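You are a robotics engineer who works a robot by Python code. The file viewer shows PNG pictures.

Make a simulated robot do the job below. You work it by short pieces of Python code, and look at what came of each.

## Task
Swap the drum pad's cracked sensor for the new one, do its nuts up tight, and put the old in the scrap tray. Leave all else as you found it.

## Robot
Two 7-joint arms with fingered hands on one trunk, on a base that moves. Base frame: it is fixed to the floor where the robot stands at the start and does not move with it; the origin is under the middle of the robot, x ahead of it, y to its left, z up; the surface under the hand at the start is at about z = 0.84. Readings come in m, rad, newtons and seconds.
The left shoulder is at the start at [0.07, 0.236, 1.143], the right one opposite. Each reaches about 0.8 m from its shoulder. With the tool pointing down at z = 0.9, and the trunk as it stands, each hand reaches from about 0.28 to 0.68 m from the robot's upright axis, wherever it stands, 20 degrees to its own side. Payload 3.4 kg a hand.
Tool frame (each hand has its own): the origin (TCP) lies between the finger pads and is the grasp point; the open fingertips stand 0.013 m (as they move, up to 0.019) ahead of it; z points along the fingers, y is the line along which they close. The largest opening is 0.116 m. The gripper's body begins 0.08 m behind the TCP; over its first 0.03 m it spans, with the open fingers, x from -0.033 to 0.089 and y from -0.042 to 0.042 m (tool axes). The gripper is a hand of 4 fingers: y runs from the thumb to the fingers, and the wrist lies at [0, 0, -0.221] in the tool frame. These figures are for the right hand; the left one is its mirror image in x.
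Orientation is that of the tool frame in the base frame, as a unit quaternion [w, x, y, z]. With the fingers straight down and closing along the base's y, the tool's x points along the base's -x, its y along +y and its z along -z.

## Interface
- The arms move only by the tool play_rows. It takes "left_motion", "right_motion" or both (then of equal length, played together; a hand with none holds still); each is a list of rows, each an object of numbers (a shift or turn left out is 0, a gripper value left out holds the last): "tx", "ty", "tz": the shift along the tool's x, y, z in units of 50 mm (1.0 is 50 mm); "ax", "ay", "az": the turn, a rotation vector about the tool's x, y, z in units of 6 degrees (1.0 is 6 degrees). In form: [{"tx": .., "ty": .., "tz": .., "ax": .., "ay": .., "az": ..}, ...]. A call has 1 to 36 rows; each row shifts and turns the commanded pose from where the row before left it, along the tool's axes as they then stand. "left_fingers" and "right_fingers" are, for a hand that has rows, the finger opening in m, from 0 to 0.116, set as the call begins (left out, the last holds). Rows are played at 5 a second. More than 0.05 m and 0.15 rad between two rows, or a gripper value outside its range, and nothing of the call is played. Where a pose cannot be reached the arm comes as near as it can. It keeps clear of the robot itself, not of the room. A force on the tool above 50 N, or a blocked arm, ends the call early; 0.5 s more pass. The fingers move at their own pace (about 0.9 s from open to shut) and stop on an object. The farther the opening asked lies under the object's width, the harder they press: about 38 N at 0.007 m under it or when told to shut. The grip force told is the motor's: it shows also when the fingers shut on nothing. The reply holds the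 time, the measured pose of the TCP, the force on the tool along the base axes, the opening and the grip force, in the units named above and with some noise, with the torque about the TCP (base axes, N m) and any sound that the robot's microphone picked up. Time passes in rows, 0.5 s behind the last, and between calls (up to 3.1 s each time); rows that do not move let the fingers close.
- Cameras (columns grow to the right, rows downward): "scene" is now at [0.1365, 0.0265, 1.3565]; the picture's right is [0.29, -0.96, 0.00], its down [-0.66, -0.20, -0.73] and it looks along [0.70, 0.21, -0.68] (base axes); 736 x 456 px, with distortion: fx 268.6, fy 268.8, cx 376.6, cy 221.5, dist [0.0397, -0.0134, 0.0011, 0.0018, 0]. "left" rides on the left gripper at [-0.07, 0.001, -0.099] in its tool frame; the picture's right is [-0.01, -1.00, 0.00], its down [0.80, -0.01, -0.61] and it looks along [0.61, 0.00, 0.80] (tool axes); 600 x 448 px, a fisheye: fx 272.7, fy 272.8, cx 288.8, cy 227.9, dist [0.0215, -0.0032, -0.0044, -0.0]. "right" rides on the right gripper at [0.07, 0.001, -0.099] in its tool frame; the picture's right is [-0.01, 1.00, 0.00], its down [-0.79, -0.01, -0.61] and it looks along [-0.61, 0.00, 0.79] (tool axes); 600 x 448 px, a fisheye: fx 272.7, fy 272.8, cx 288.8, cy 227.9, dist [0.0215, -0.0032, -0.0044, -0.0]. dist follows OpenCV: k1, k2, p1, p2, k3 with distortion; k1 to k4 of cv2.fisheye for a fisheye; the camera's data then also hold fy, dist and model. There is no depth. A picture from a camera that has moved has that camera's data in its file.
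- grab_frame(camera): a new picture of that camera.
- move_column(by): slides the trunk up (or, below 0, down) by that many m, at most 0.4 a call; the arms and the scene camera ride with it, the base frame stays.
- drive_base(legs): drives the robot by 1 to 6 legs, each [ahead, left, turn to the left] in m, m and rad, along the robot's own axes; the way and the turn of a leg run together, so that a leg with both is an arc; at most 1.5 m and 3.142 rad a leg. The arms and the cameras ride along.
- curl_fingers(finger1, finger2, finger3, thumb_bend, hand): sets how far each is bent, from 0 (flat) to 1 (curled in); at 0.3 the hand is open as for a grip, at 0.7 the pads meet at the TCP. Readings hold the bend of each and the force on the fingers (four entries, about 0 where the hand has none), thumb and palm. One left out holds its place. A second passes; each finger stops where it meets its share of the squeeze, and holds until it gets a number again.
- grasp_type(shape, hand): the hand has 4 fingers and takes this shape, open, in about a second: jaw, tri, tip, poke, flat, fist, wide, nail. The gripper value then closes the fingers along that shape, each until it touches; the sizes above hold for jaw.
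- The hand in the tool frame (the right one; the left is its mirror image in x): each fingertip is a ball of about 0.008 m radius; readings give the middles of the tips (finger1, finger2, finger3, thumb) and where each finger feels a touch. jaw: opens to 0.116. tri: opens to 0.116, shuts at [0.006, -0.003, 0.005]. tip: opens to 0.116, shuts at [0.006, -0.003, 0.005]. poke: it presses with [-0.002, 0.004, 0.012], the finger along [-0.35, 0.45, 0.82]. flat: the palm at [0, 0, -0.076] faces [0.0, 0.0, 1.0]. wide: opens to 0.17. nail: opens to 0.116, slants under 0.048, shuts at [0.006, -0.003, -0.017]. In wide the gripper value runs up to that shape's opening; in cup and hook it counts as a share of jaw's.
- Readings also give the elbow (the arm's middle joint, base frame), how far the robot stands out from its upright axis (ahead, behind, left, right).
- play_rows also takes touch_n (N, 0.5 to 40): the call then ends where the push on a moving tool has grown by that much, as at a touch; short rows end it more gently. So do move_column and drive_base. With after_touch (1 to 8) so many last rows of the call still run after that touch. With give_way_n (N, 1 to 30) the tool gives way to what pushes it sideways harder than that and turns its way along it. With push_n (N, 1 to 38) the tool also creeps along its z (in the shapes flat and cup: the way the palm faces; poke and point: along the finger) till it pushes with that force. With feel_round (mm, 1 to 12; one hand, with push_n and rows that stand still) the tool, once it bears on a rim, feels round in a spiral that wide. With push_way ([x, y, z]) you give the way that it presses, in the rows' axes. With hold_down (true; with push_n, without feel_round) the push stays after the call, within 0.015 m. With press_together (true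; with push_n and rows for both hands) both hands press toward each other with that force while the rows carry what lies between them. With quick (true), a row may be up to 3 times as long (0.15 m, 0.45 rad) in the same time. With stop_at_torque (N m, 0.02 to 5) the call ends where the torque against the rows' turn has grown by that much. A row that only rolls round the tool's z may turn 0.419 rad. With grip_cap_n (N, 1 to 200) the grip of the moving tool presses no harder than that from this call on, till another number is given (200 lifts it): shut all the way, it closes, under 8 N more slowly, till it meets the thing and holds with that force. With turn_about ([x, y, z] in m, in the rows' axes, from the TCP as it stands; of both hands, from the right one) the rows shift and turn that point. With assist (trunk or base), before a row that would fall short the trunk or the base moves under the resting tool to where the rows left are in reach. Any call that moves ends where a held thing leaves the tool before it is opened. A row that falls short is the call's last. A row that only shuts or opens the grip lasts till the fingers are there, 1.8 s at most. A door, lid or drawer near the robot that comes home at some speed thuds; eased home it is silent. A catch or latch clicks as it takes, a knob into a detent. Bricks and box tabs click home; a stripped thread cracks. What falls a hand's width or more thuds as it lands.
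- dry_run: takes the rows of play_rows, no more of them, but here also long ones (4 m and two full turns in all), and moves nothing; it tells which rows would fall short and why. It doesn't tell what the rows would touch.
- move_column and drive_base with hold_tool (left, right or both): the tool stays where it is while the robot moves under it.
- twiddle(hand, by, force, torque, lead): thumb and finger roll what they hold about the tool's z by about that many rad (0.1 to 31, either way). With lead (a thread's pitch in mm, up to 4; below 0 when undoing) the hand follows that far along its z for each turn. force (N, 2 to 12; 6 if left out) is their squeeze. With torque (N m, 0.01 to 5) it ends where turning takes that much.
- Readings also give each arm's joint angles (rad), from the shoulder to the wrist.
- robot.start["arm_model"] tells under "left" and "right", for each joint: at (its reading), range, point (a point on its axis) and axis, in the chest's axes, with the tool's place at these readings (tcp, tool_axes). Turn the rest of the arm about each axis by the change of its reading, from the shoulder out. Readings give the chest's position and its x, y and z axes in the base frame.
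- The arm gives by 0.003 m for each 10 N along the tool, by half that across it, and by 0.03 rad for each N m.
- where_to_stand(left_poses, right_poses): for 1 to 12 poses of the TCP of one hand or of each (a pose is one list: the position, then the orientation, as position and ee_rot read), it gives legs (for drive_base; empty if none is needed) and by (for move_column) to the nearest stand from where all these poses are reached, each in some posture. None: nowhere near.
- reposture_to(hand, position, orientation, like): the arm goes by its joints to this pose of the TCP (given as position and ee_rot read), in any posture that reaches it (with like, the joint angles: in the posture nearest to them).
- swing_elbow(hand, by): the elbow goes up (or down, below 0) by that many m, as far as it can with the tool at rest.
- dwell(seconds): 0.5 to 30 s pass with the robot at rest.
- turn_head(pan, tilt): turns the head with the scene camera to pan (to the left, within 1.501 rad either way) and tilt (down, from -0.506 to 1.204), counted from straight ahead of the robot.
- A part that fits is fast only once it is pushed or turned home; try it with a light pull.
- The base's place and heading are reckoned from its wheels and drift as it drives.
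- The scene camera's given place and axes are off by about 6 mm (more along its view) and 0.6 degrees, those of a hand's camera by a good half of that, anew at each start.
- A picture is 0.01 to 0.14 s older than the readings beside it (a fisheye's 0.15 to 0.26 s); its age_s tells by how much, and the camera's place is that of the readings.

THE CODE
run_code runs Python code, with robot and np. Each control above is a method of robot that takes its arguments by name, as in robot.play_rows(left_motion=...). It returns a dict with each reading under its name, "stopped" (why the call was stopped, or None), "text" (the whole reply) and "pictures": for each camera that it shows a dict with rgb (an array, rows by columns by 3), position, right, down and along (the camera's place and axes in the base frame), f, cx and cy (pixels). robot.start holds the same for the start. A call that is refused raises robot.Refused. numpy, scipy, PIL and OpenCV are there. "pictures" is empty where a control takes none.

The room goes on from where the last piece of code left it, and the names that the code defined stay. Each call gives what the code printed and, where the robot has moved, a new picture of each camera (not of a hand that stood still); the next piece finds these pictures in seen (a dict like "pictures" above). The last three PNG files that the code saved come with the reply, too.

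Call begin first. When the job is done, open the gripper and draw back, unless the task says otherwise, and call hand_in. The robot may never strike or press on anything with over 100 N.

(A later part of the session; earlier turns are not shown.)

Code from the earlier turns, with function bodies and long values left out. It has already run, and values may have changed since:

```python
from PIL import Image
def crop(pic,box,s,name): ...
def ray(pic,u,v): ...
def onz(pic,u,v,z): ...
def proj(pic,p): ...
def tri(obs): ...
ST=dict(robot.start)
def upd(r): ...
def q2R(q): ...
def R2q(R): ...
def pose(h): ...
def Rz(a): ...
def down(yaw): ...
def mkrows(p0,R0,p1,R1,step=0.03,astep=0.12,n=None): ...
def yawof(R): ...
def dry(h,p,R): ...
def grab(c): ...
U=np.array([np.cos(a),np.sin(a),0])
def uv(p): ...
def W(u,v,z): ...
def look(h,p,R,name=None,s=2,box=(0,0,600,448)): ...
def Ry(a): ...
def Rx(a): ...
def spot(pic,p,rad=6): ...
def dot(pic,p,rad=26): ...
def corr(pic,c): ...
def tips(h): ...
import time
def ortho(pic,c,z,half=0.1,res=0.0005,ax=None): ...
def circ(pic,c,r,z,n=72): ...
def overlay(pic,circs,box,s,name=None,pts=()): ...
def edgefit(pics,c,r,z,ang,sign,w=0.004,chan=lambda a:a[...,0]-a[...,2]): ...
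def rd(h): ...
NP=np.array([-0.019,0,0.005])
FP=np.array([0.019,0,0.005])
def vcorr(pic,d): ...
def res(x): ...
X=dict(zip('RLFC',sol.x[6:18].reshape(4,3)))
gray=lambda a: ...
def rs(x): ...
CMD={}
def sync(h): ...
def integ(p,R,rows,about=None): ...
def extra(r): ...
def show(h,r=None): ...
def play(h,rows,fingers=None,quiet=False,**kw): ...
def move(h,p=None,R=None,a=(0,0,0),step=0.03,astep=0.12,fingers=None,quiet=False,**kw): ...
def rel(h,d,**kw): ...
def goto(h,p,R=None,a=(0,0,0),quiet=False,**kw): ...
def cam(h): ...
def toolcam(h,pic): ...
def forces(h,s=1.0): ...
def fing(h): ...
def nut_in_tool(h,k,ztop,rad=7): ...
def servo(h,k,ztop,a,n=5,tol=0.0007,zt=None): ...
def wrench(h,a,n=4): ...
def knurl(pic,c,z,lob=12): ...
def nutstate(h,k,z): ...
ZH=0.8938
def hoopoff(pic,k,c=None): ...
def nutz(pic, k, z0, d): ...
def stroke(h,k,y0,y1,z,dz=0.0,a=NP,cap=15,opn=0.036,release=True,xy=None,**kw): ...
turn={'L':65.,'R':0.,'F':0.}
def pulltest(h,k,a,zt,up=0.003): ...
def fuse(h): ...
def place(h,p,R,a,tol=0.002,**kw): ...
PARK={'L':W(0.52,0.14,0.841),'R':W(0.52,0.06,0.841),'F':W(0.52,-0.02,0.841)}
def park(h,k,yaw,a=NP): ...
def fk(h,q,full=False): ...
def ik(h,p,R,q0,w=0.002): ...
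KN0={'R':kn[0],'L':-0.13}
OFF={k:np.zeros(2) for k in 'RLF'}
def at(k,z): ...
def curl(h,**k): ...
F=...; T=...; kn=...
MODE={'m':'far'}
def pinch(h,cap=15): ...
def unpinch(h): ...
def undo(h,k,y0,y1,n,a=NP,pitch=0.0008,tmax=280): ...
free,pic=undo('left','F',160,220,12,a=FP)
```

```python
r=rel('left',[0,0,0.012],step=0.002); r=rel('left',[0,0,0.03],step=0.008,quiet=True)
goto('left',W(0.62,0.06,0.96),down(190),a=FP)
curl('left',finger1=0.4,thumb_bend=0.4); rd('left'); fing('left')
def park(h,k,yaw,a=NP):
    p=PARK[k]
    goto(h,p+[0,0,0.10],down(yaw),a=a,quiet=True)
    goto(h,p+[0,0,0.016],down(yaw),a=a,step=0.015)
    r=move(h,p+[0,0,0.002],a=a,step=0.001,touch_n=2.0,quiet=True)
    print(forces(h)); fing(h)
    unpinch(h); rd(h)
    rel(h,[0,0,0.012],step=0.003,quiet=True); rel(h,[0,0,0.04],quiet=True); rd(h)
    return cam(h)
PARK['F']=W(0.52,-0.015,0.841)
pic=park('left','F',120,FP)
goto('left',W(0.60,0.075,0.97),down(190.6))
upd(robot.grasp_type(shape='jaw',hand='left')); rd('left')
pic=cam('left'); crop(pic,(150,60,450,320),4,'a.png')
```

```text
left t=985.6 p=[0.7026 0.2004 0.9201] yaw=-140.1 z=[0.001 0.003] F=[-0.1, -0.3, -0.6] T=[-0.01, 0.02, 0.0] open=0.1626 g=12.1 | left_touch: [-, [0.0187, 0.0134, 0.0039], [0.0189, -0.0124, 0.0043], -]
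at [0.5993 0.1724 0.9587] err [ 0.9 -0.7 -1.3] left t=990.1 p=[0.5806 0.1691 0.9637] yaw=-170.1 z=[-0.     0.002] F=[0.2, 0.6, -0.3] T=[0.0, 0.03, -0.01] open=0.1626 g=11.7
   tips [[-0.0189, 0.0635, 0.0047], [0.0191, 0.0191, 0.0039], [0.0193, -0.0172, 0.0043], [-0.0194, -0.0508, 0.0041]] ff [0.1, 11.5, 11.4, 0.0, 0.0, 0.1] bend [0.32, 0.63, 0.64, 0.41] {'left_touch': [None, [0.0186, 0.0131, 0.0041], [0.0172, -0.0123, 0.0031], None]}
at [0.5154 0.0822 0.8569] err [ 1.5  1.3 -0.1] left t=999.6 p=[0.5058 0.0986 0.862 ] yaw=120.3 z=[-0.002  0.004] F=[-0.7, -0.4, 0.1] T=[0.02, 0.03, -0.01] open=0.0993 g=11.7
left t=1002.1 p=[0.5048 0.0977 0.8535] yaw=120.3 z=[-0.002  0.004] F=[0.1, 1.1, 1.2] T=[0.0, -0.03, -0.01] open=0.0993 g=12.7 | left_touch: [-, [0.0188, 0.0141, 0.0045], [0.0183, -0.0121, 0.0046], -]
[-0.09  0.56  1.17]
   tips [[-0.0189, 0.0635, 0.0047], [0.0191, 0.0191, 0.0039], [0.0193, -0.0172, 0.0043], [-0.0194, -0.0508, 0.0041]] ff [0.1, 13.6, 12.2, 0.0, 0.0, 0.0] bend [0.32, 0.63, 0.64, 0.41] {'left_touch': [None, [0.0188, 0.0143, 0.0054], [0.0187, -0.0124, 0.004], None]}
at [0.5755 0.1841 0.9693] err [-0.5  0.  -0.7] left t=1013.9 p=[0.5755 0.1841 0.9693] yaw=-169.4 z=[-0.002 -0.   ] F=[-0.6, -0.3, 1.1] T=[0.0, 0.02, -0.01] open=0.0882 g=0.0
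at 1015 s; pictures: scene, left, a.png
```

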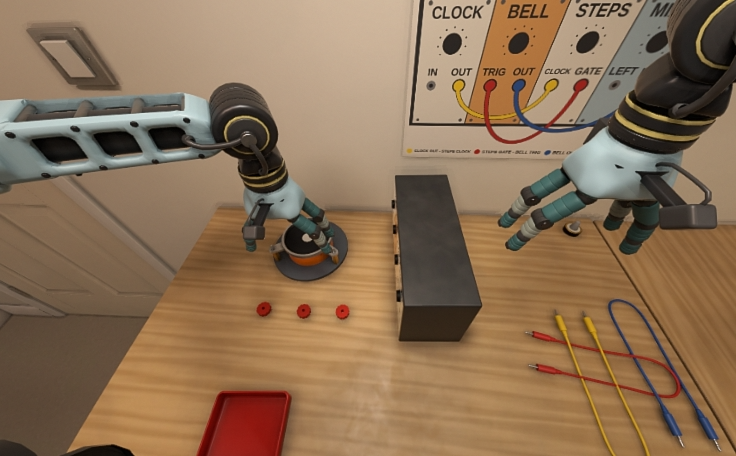

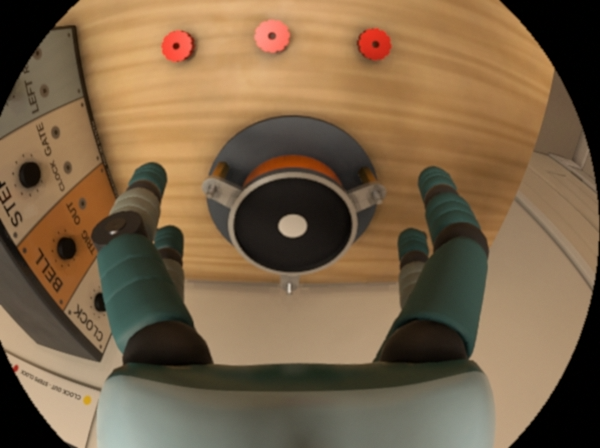

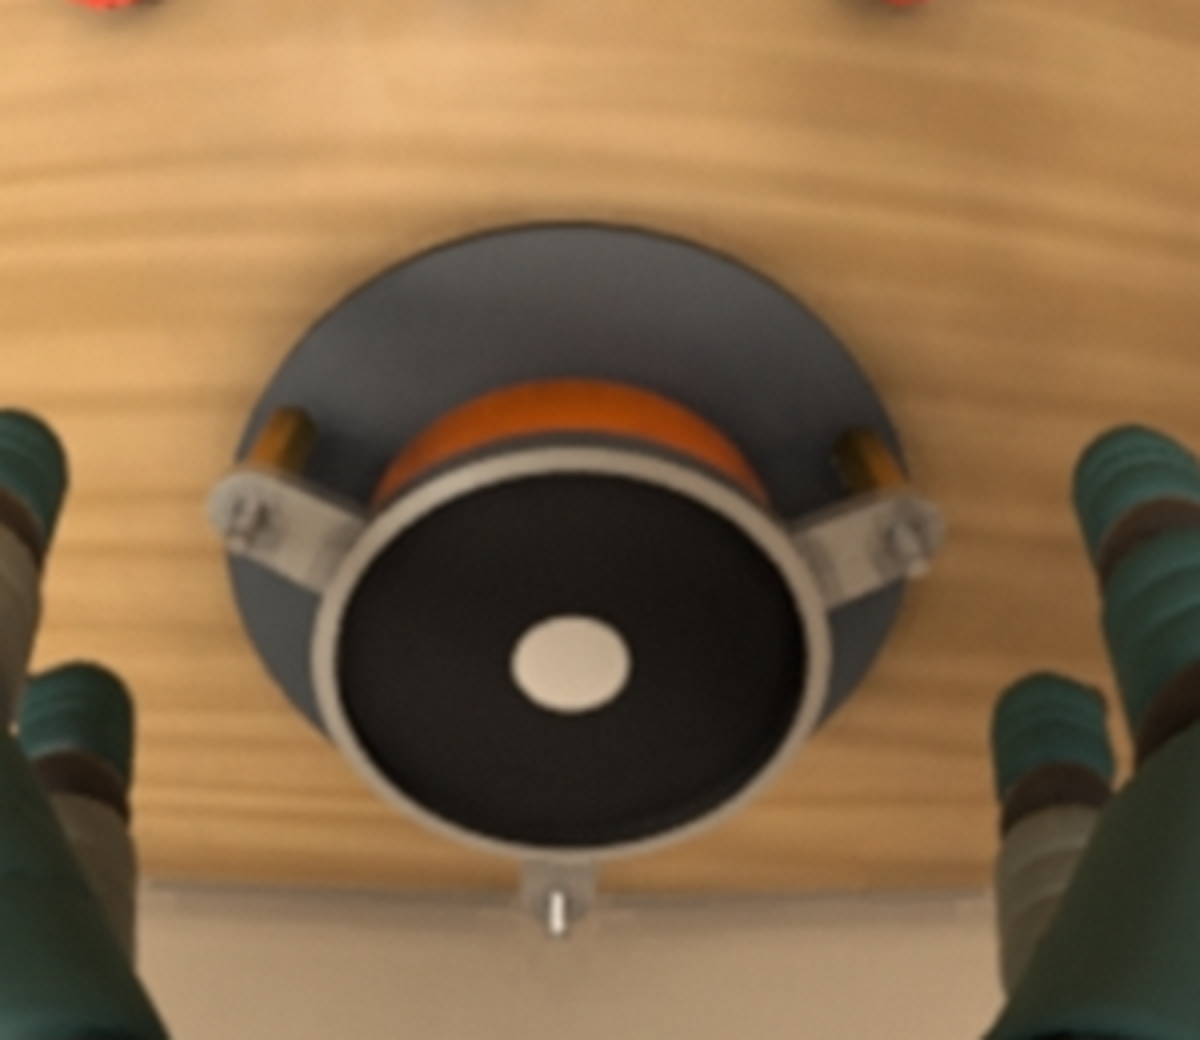

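```python
print(hoopoff(pic,'L'),hoopoff(pic,'R'),hoopoff(pic,'F'))
CEN=X['C'][:2]+[0.0006,0.0011]
def cen(z,du=0): return np.array([CEN[0],CEN[1],z])+du*U
TP=np.array([0,0,0.005]); YH=189.9
play('left',[{}]*2,grip_cap_n=16,quiet=True)
goto('left',cen(0.925,0.006),down(YH),a=TP)
pic=cam('left'); print(hoopoff(pic,'L'),hoopoff(pic,'R'))
goto('left',cen(0.906,0.006),down(YH),a=TP,step=0.006)
r=move('left',cen(0.889,0.006),a=TP,step=0.002,touch_n=2.5); print(forces('left')); ST.pop('left_touch',None); rd('left'); fing('left')
pic=cam('left'); p,R=pose('left'); overlay(pic,[(CEN,0.055,ZH)],np.array([100,40,500,360]),3,'a.png',pts=[p+R@t for t in tips('left')]);
```

```text
[4.52443567e-04 7.06419055e-05] [ 4.99356762e-04 -8.60105339e-05] [5.92662661e-04 1.43119134e-05]
at [0.6481 0.1988 0.9263] err [-0.9 -1.3  1.3] left t=1018.8 p=[0.6481 0.1988 0.9313] yaw=-170.1 z=[-0.002  0.004] F=[-0.6, 0.4, 0.7] T=[0.0, 0.04, 0.0] open=0.1148 g=0.1
[-0.00059891  0.00261248] [-0.00032387  0.00178066]
at [0.6486 0.1998 0.906 ] err [-0.4 -0.3  0. ] left t=1021.2 p=[0.6486 0.1998 0.911 ] yaw=-170.1 z=[-0.002  0.004] F=[0.9, -0.6, -0.3] T=[0.02, -0.03, -0.02] open=0.1148 g=0.1
left t=1023.6 p=[0.6499 0.2002 0.8948] yaw=-170.1 z=[-0.002  0.004] F=[-0.2, -0.2, 0.1] T=[0.01, -0.02, -0.04] open=0.1148 g=0.0
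[ 0.18 -0.01  0.12]
   tips [[-0.0194, 0.0659, 0.0035], [0.0195, 0.0658, 0.0053], [0.0185, -0.0665, 0.0055], [-0.0189, -0.0663, 0.004]] ff [0.1, 0.1, 0.0, 0.0, 0.0, 0.0] bend [0.3, 0.3, 0.3, 0.31] {}
at 1025 s; pictures: scene, left, a.png
```

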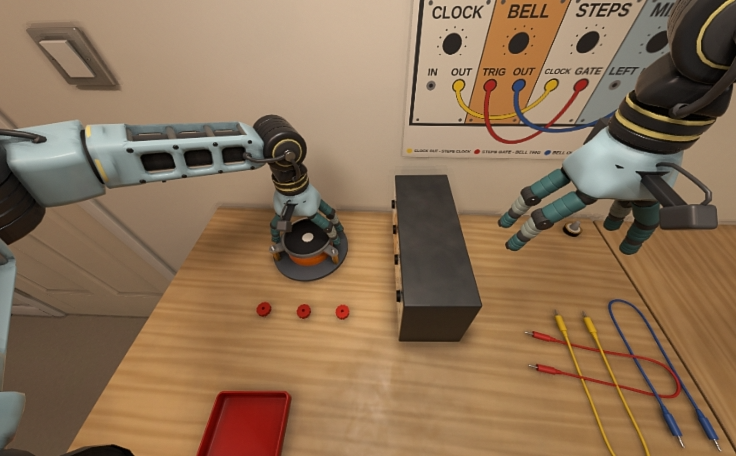

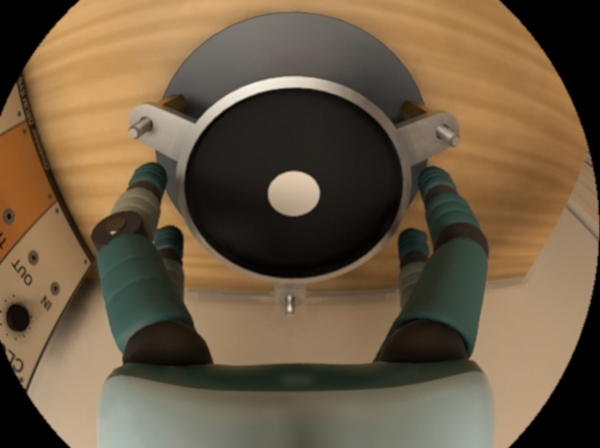

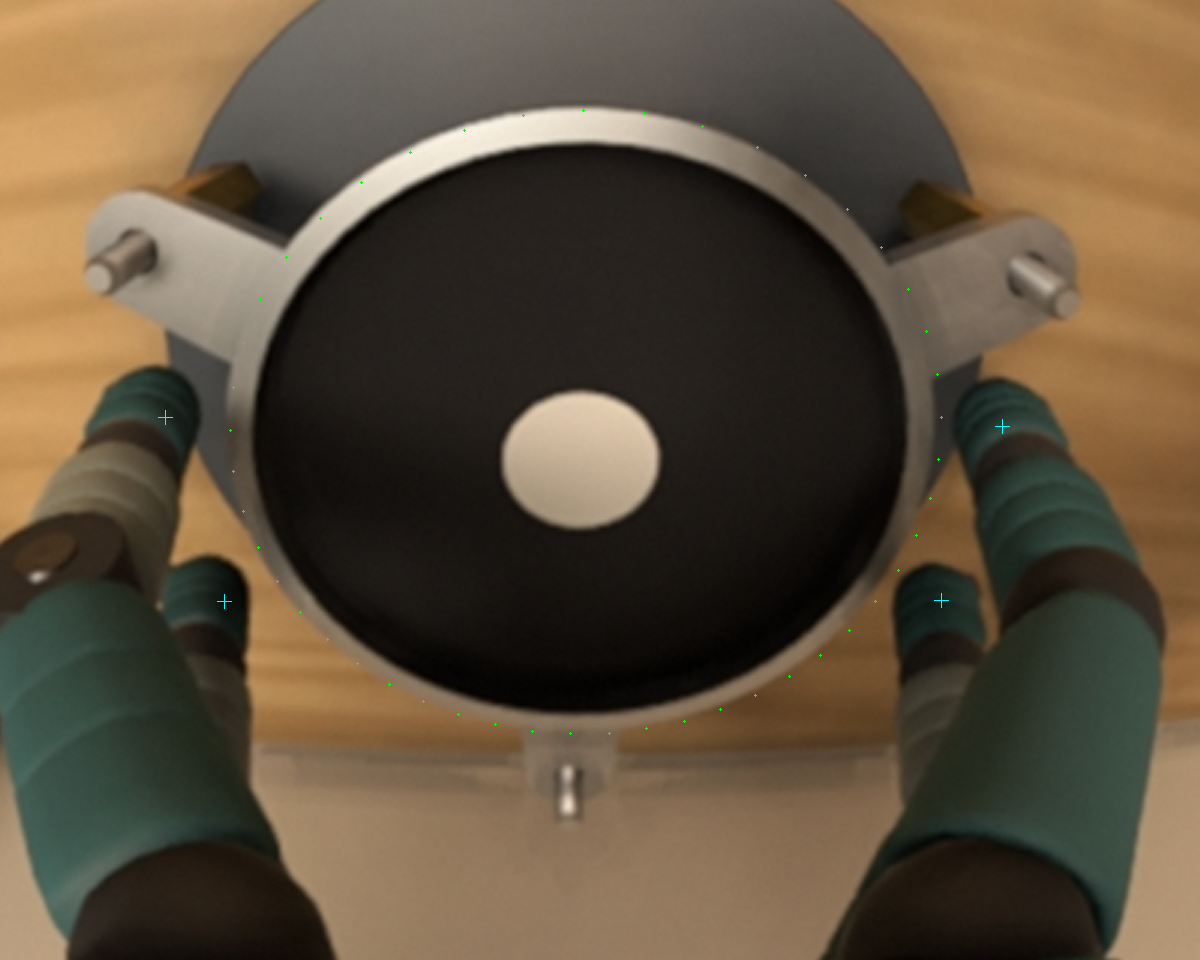

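```python
rel('left',[0,0,-0.001],quiet=True)
r=play('left',[{}]*10,fingers=0.07,grip_cap_n=16); fing('left'); print(r['left_mean force'])
HOOP0=dict(cmd=CMD['left'],meas=pose('left'),pic=cam('left'))
for i in range(5):
    r=rel('left',[0,0,0.004],step=0.001,quiet=True); F=forces('left',0.5); print(pose('left')[0],F,ST['left_finger forces'])
    if F[2]<-6: break
pic=cam('left'); crop(HOOP0['pic'],(100,40,500,360),3,'a.png'); crop(pic,(100,40,500,360),3,'b.png')
```

```text
left t=1027.8 p=[0.6504 0.2    0.8942] yaw=-170.2 z=[-0.004  0.002] F=[0.0, 2.0, -0.4] T=[-0.02, -0.06, -0.01] open=0.096 g=15.4 | left_touch: [[-0.0181, 0.0525, 0.0017], [0.0165, 0.0493, 0.0039], [0.0154, -0.0468, 0.0039], [-0.0173, -0.0508, 0.0037]]
   tips [[-0.0192, 0.058, 0.0051], [0.0199, 0.0531, 0.0064], [0.0196, -0.0511, 0.0058], [-0.0183, -0.0562, 0.0047]] ff [17.0, 13.6, 13.4, 0.0, 18.1, 0.0] bend [0.36, 0.39, 0.4, 0.37] {'left_touch': [[-0.0181, 0.0525, 0.0017], [0.0165, 0.0493, 0.0039], [0.0154, -0.0468, 0.0039], [-0.0173, -0.0508, 0.0037]]}
[-0.07, 1.06, -0.06]
[0.6499 0.2005 0.8983] [ 0.98  2.89 -1.57] [16.7, 13.3, 14.0, 0.0, 18.4, 0.0]
[0.6502 0.2013 0.9031] [ 0.05  1.25 -0.72] [17.6, 13.6, 13.6, 0.0, 18.7, 0.0]
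[0.649  0.2008 0.9058] [-0.69  3.09 -2.15] [17.1, 13.3, 13.9, 0.1, 20.1, 0.0]
[0.6496 0.2001 0.9102] [-1.01  1.73 -1.6 ] [17.7, 13.5, 13.1, 0.1, 19.7, 0.0]
[0.649  0.2001 0.9153] [-0.45  0.1  -0.67] [18.8, 12.9, 12.9, 0.0, 18.8, 0.1]
at 1038 s; pictures: scene, left, a.png, b.png
```

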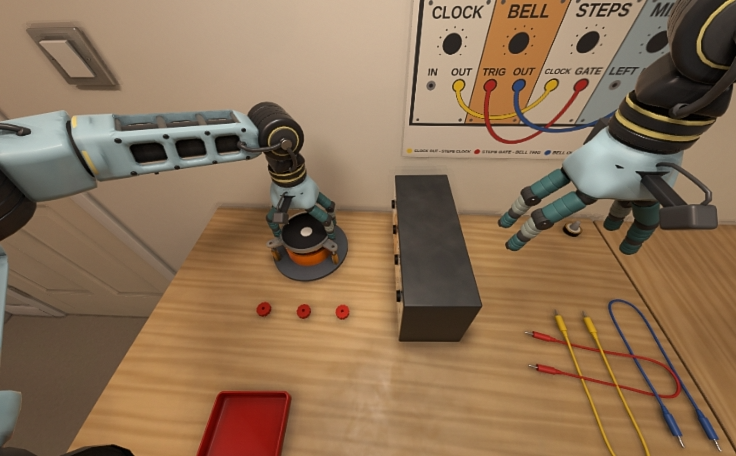

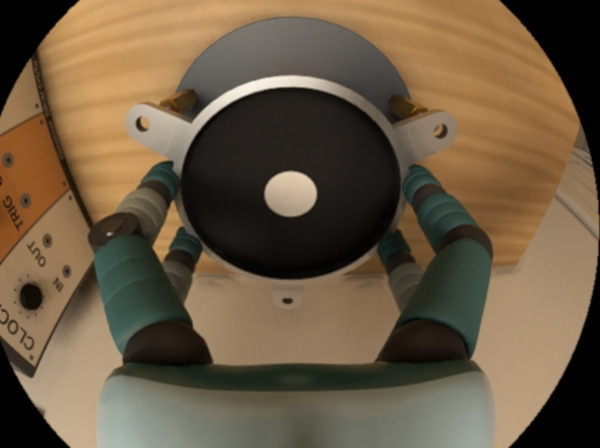

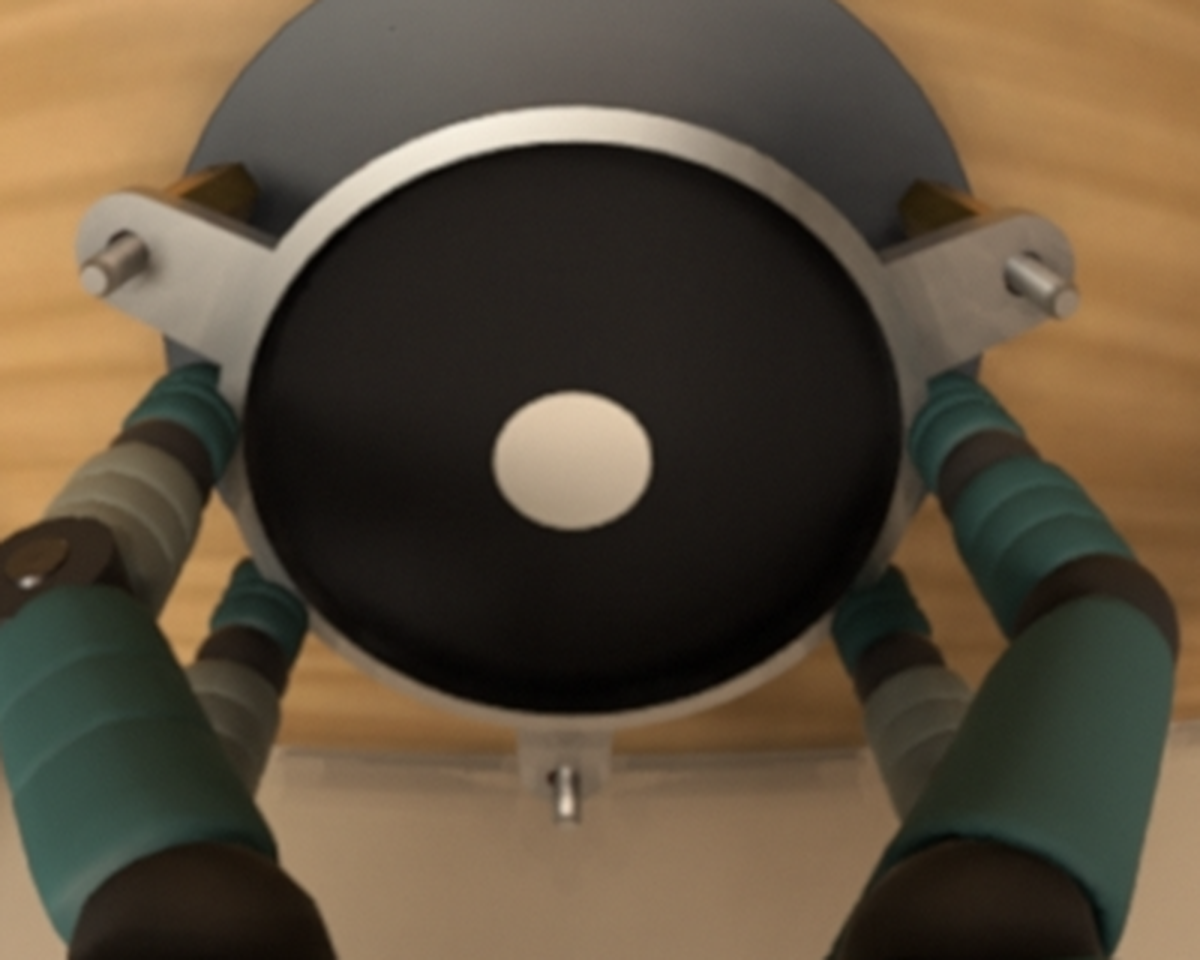

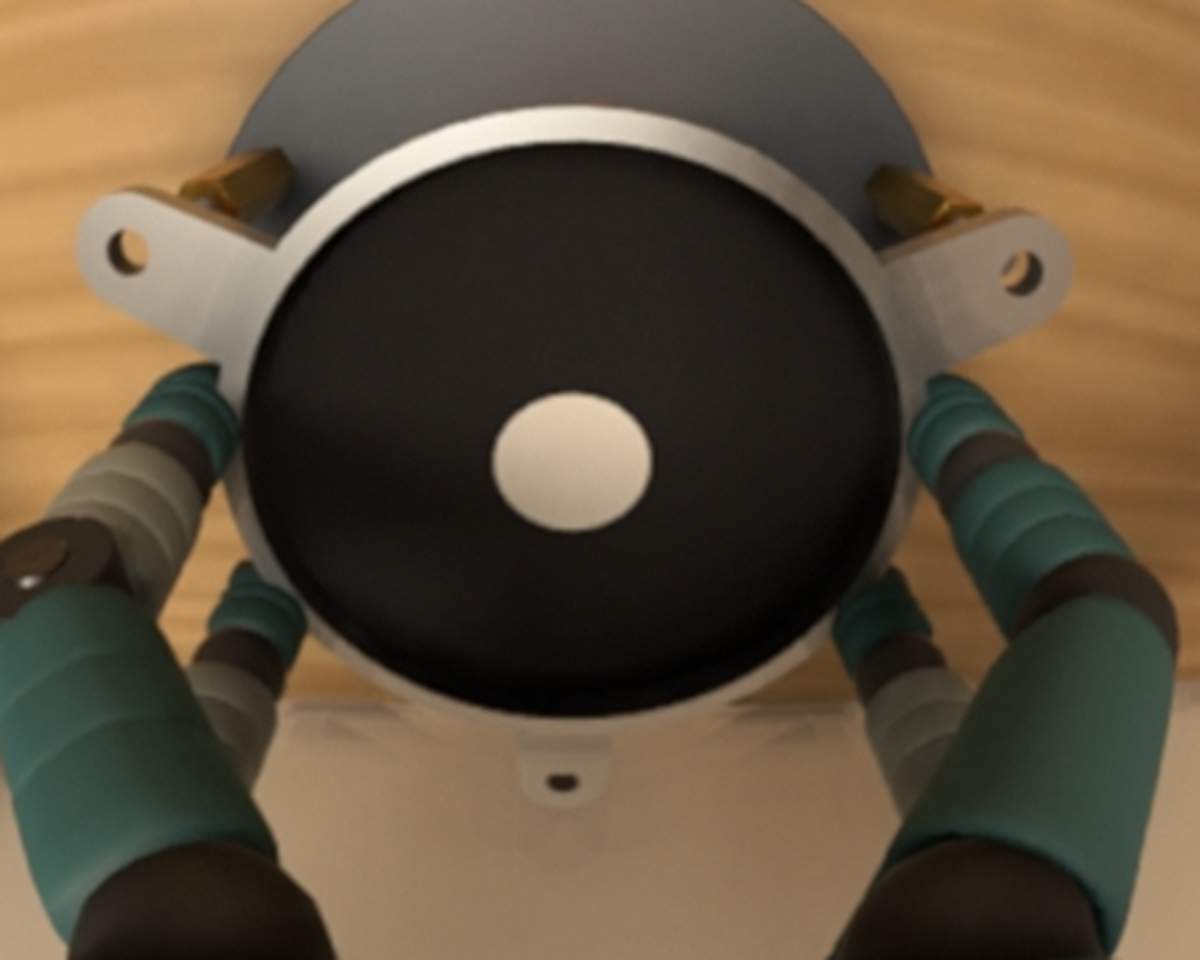

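```python
HOOP1=dict(cmd=CMD['left'],meas=pose('left'),pic=pic)
r=rel('left',[0,0,0.02],step=0.005,quiet=True); rd('left'); HOOP2=dict(cmd=CMD['left'],meas=pose('left'),pic=cam('left')); print(forces('left'))
r=rel('left',[0,0,0.05],step=0.01,quiet=True)
goto('left',W(0.58,0.27,1.0),down(YH),step=0.02); print(forces('left'),ST['left_finger forces'])
sc=grab('scene'); crop(sc,(255,195,365,295),9,'a.png')
```

```text
[-0.17  0.08 -0.56]
at [0.5207 0.3737 1.0012] err [0.3 1.6 1.2] left t=1048.1 p=[0.5207 0.3737 1.0012] yaw=-170.1 z=[ 0.    -0.002] F=[-0.1, -0.8, -0.6] T=[-0.03, -0.04, 0.02] open=0.0954 g=16.0
[ 0.03  0.07 -0.77] [18.3, 13.4, 12.4, 0.0, 19.2, 0.0]
at 1049 s; pictures: scene, left, a.png
```

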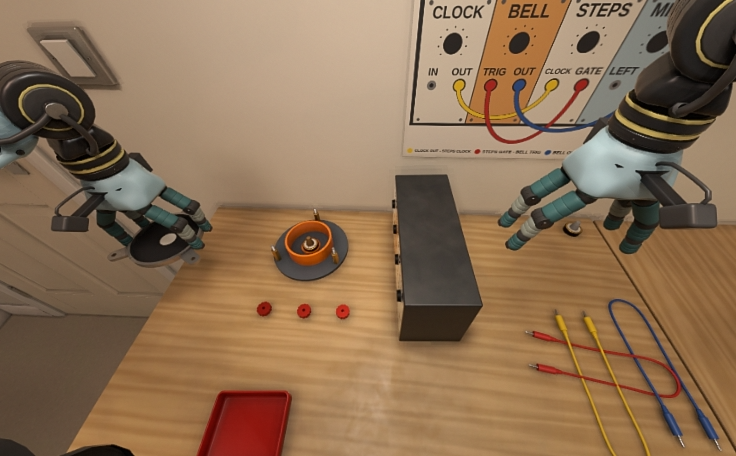

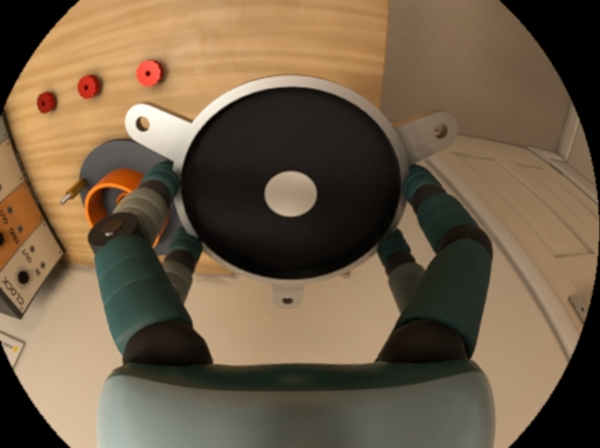

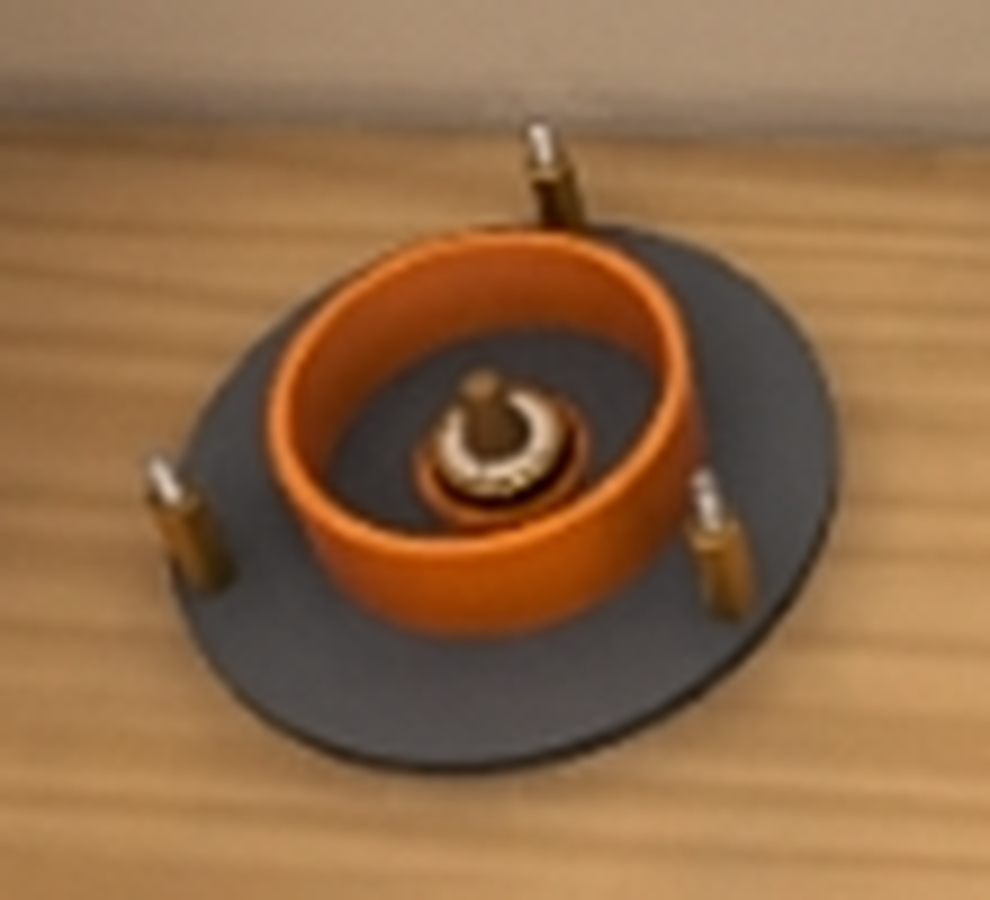

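```python
r=upd(robot.drive_base(legs=[[0.025,0.065,0.0]])); print(r['stopped'],r['robot x, y, heading'],r['stands out']); rd('left'); sync('left'); sync('right'); show('left'); show('right')
goto('left',W(0.56,0.30,1.0),down(YH),step=0.02)
def lean(yaw,t,h='right'):  # lean toward the camera side by t degrees
    return down(yaw)@Ry(-t if h=='right' else t)
FPR=np.array([-0.019,0,0.005]); NPR=np.array([0.019,0,0.005])
print(lean(10.6,12)[:,2])
q=ST['right_joint angles']
for nm,p,R in [('pad',cen(0.874),lean(70,12)),('pad',cen(0.874),lean(70,0)),('padhi',cen(1.0),lean(70,0)),('new',W(0.76,-0.537,0.872),lean(10.6,12))]:
    qq,e=ik('right',p-R@FPR,R,q); print(nm,qq.round(2),round(e,4),uv(fk('right',qq,True)[2][3]))
dry('right',W(0.62,-0.05,1.08),down(70))
```

```text
None [0.2077, 0.0104, 0.184] [0.451, 0.263, 0.569, 0.533]
left t=1051.6 p=[0.5331 0.4435 1.0008] yaw=-170.1 z=[ 0.    -0.002] F=[0.5, -1.3, -1.1] T=[-0.01, 0.0, 0.03] open=0.0954 g=16.4
right t=1051.6 p=[ 0.6021 -0.1441  1.0797] yaw=10.8 z=[ 0.    -0.002] F=[-0.5, 0.5, 1.2] T=[-0.01, 0.01, 0.02] open=0.116 g=0.1
at [0.4949 0.3967 1.001 ] err [-0.4 -1.2  1. ] left t=1054.7 p=[0.4949 0.3967 1.001 ] yaw=-170.1 z=[ 0.    -0.002] F=[0.6, -0.4, -0.4] T=[0.01, -0.02, 0.0] open=0.0954 g=16.0
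[ 0.20436375  0.03824564 -0.9781476 ]
pad [ 1.67  0.08 -1.86  1.47 -1.51  1.1   1.92] 0.0 [ 0.547 -0.261  1.168]
pad [ 1.66 -0.1  -1.86  1.2  -1.37  1.33  1.79] 0.0001 [ 0.542 -0.213  1.166]
padhi [ 1.88 -0.08 -1.72  1.17 -1.22  1.54  1.76] 0.0001 [ 0.531 -0.216  1.227]
new [ 1.76  1.19 -2.03  1.23 -1.41  1.11  1.58] 0.0001 [ 0.399 -0.511  1.16 ]
every row is in reach
right fingertips at the last pose, as now bent (base frame): [[0.549, 0.07, 1.076], [0.563, 0.106, 1.076], [0.686, 0.06, 1.075], [0.673, 0.025, 1.075]]
at 1055 s; pictures: scene, right, left
```

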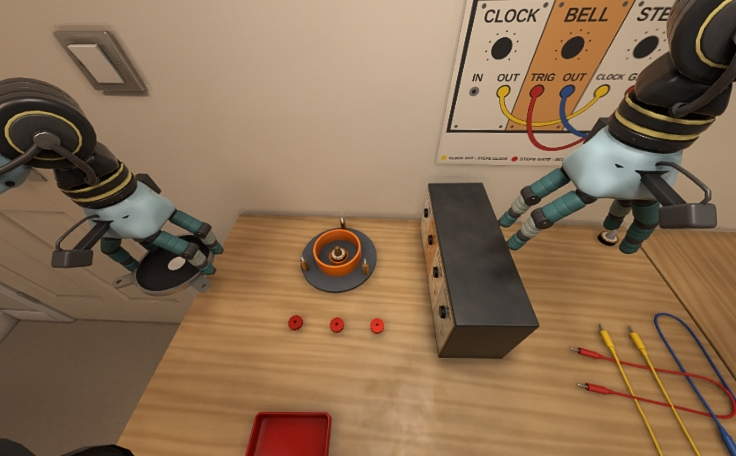

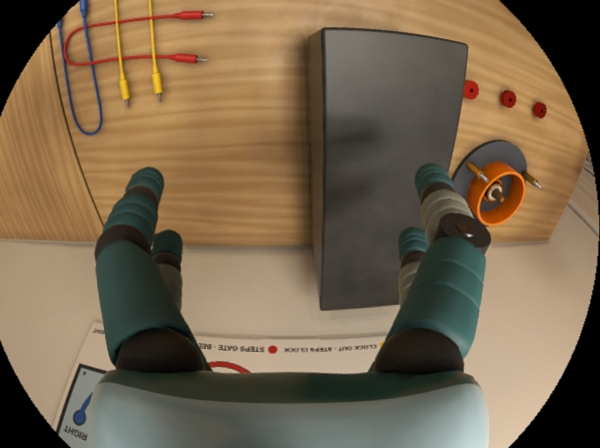

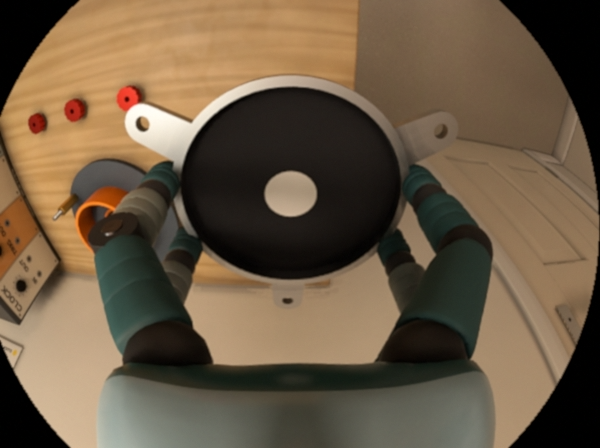

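```python
sc=grab('scene'); b=onz(sc,438,356,0.841); print(uv(b),uv(onz(sc,503,357,0.841)))
for z in (0.96,0.98,1.0): print(z,uv(onz(sc,452,328,z)),uv(onz(sc,538,326,z)))
goto('right',W(0.60,0.03,1.07),down(70))
RV=[]
for (u,v,z,yw) in [(0.63,0.06,0.98,70),(0.66,0.07,0.95,70),(0.65,0.075,0.96,110),(0.66,0.08,0.97,160),(0.61,0.07,0.95,20),(0.67,0.08,0.945,20)]:
    goto('right',W(u,v,z),down(yw)); RV.append(grab('right'))
Image.fromarray(np.vstack([np.hstack([p['rgb'] for p in RV[:3]]),np.hstack([p['rgb'] for p in RV[3:]])])).save('a.png')
crop(RV[5],(190,60,400,240),5,'b.png');crop(RV[4],(190,140,400,320),5,'c.png')
```

```text
[ 0.48  -0.126  0.841] [ 0.486 -0.238  0.841]
0.96 [ 0.486 -0.126  0.96 ] [ 0.496 -0.249  0.96 ]
0.98 [ 0.478 -0.121  0.98 ] [ 0.488 -0.238  0.98 ]
1.0 [ 0.471 -0.116  1.   ] [ 0.48  -0.226  1.   ]
at [0.5855 0.1406 1.0692] err [ 1.3  0.7 -0.8] right t=1059.3 p=[0.5855 0.1406 1.0692] yaw=69.8 z=[-0.002 -0.001] F=[-0.5, -0.7, -0.2] T=[0.02, 0.0, 0.02] open=0.116 g=0.0
at [0.6081 0.1751 0.9805] err [-0.1  0.2  0.5] right t=1063.7 p=[0.6081 0.1751 0.9805] yaw=69.8 z=[-0.002 -0.001] F=[-0.4, 0.7, -0.4] T=[0.0, 0.02, -0.01] open=0.116 g=0.0
at [0.6349 0.1911 0.949 ] err [-1.   0.9 -1. ] right t=1066.7 p=[0.6349 0.1911 0.949 ] yaw=69.8 z=[-0.002 -0.001] F=[0.1, -0.3, -0.3] T=[-0.03, -0.01, 0.03] open=0.116 g=0.0
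at [0.6263 0.1933 0.9594] err [ 1.2  0.  -0.6] right t=1069.1 p=[0.6263 0.1933 0.9594] yaw=110.1 z=[ 0. -0.] F=[0.0, -0.7, 1.2] T=[-0.01, -0.02, -0.01] open=0.116 g=0.0
at [0.6336 0.2009 0.9703] err [-0.4  0.9  0.3] right t=1073.3 p=[0.6336 0.2009 0.9703] yaw=160.1 z=[-0.002  0.   ] F=[-0.4, 0.4, 0.4] T=[-0.04, 0.01, 0.01] open=0.116 g=0.0
at [0.586  0.182  0.9498] err [-0.7  1.  -0.2] right t=1078.7 p=[0.586  0.182  0.9498] yaw=20.3 z=[-0.004 -0.001] F=[-0.1, 0.3, -0.4] T=[-0.01, -0.01, -0.01] open=0.116 g=0.0
at [0.6436 0.2024 0.9439] err [-0.3  0.5 -1.1] right t=1080.5 p=[0.6436 0.2024 0.9439] yaw=20.3 z=[0. 0.] F=[-0.4, 0.0, 0.0] T=[0.01, -0.01, 0.02] open=0.116 g=0.1
at 1081 s; pictures: scene, right, a.png, b.png, c.png
```

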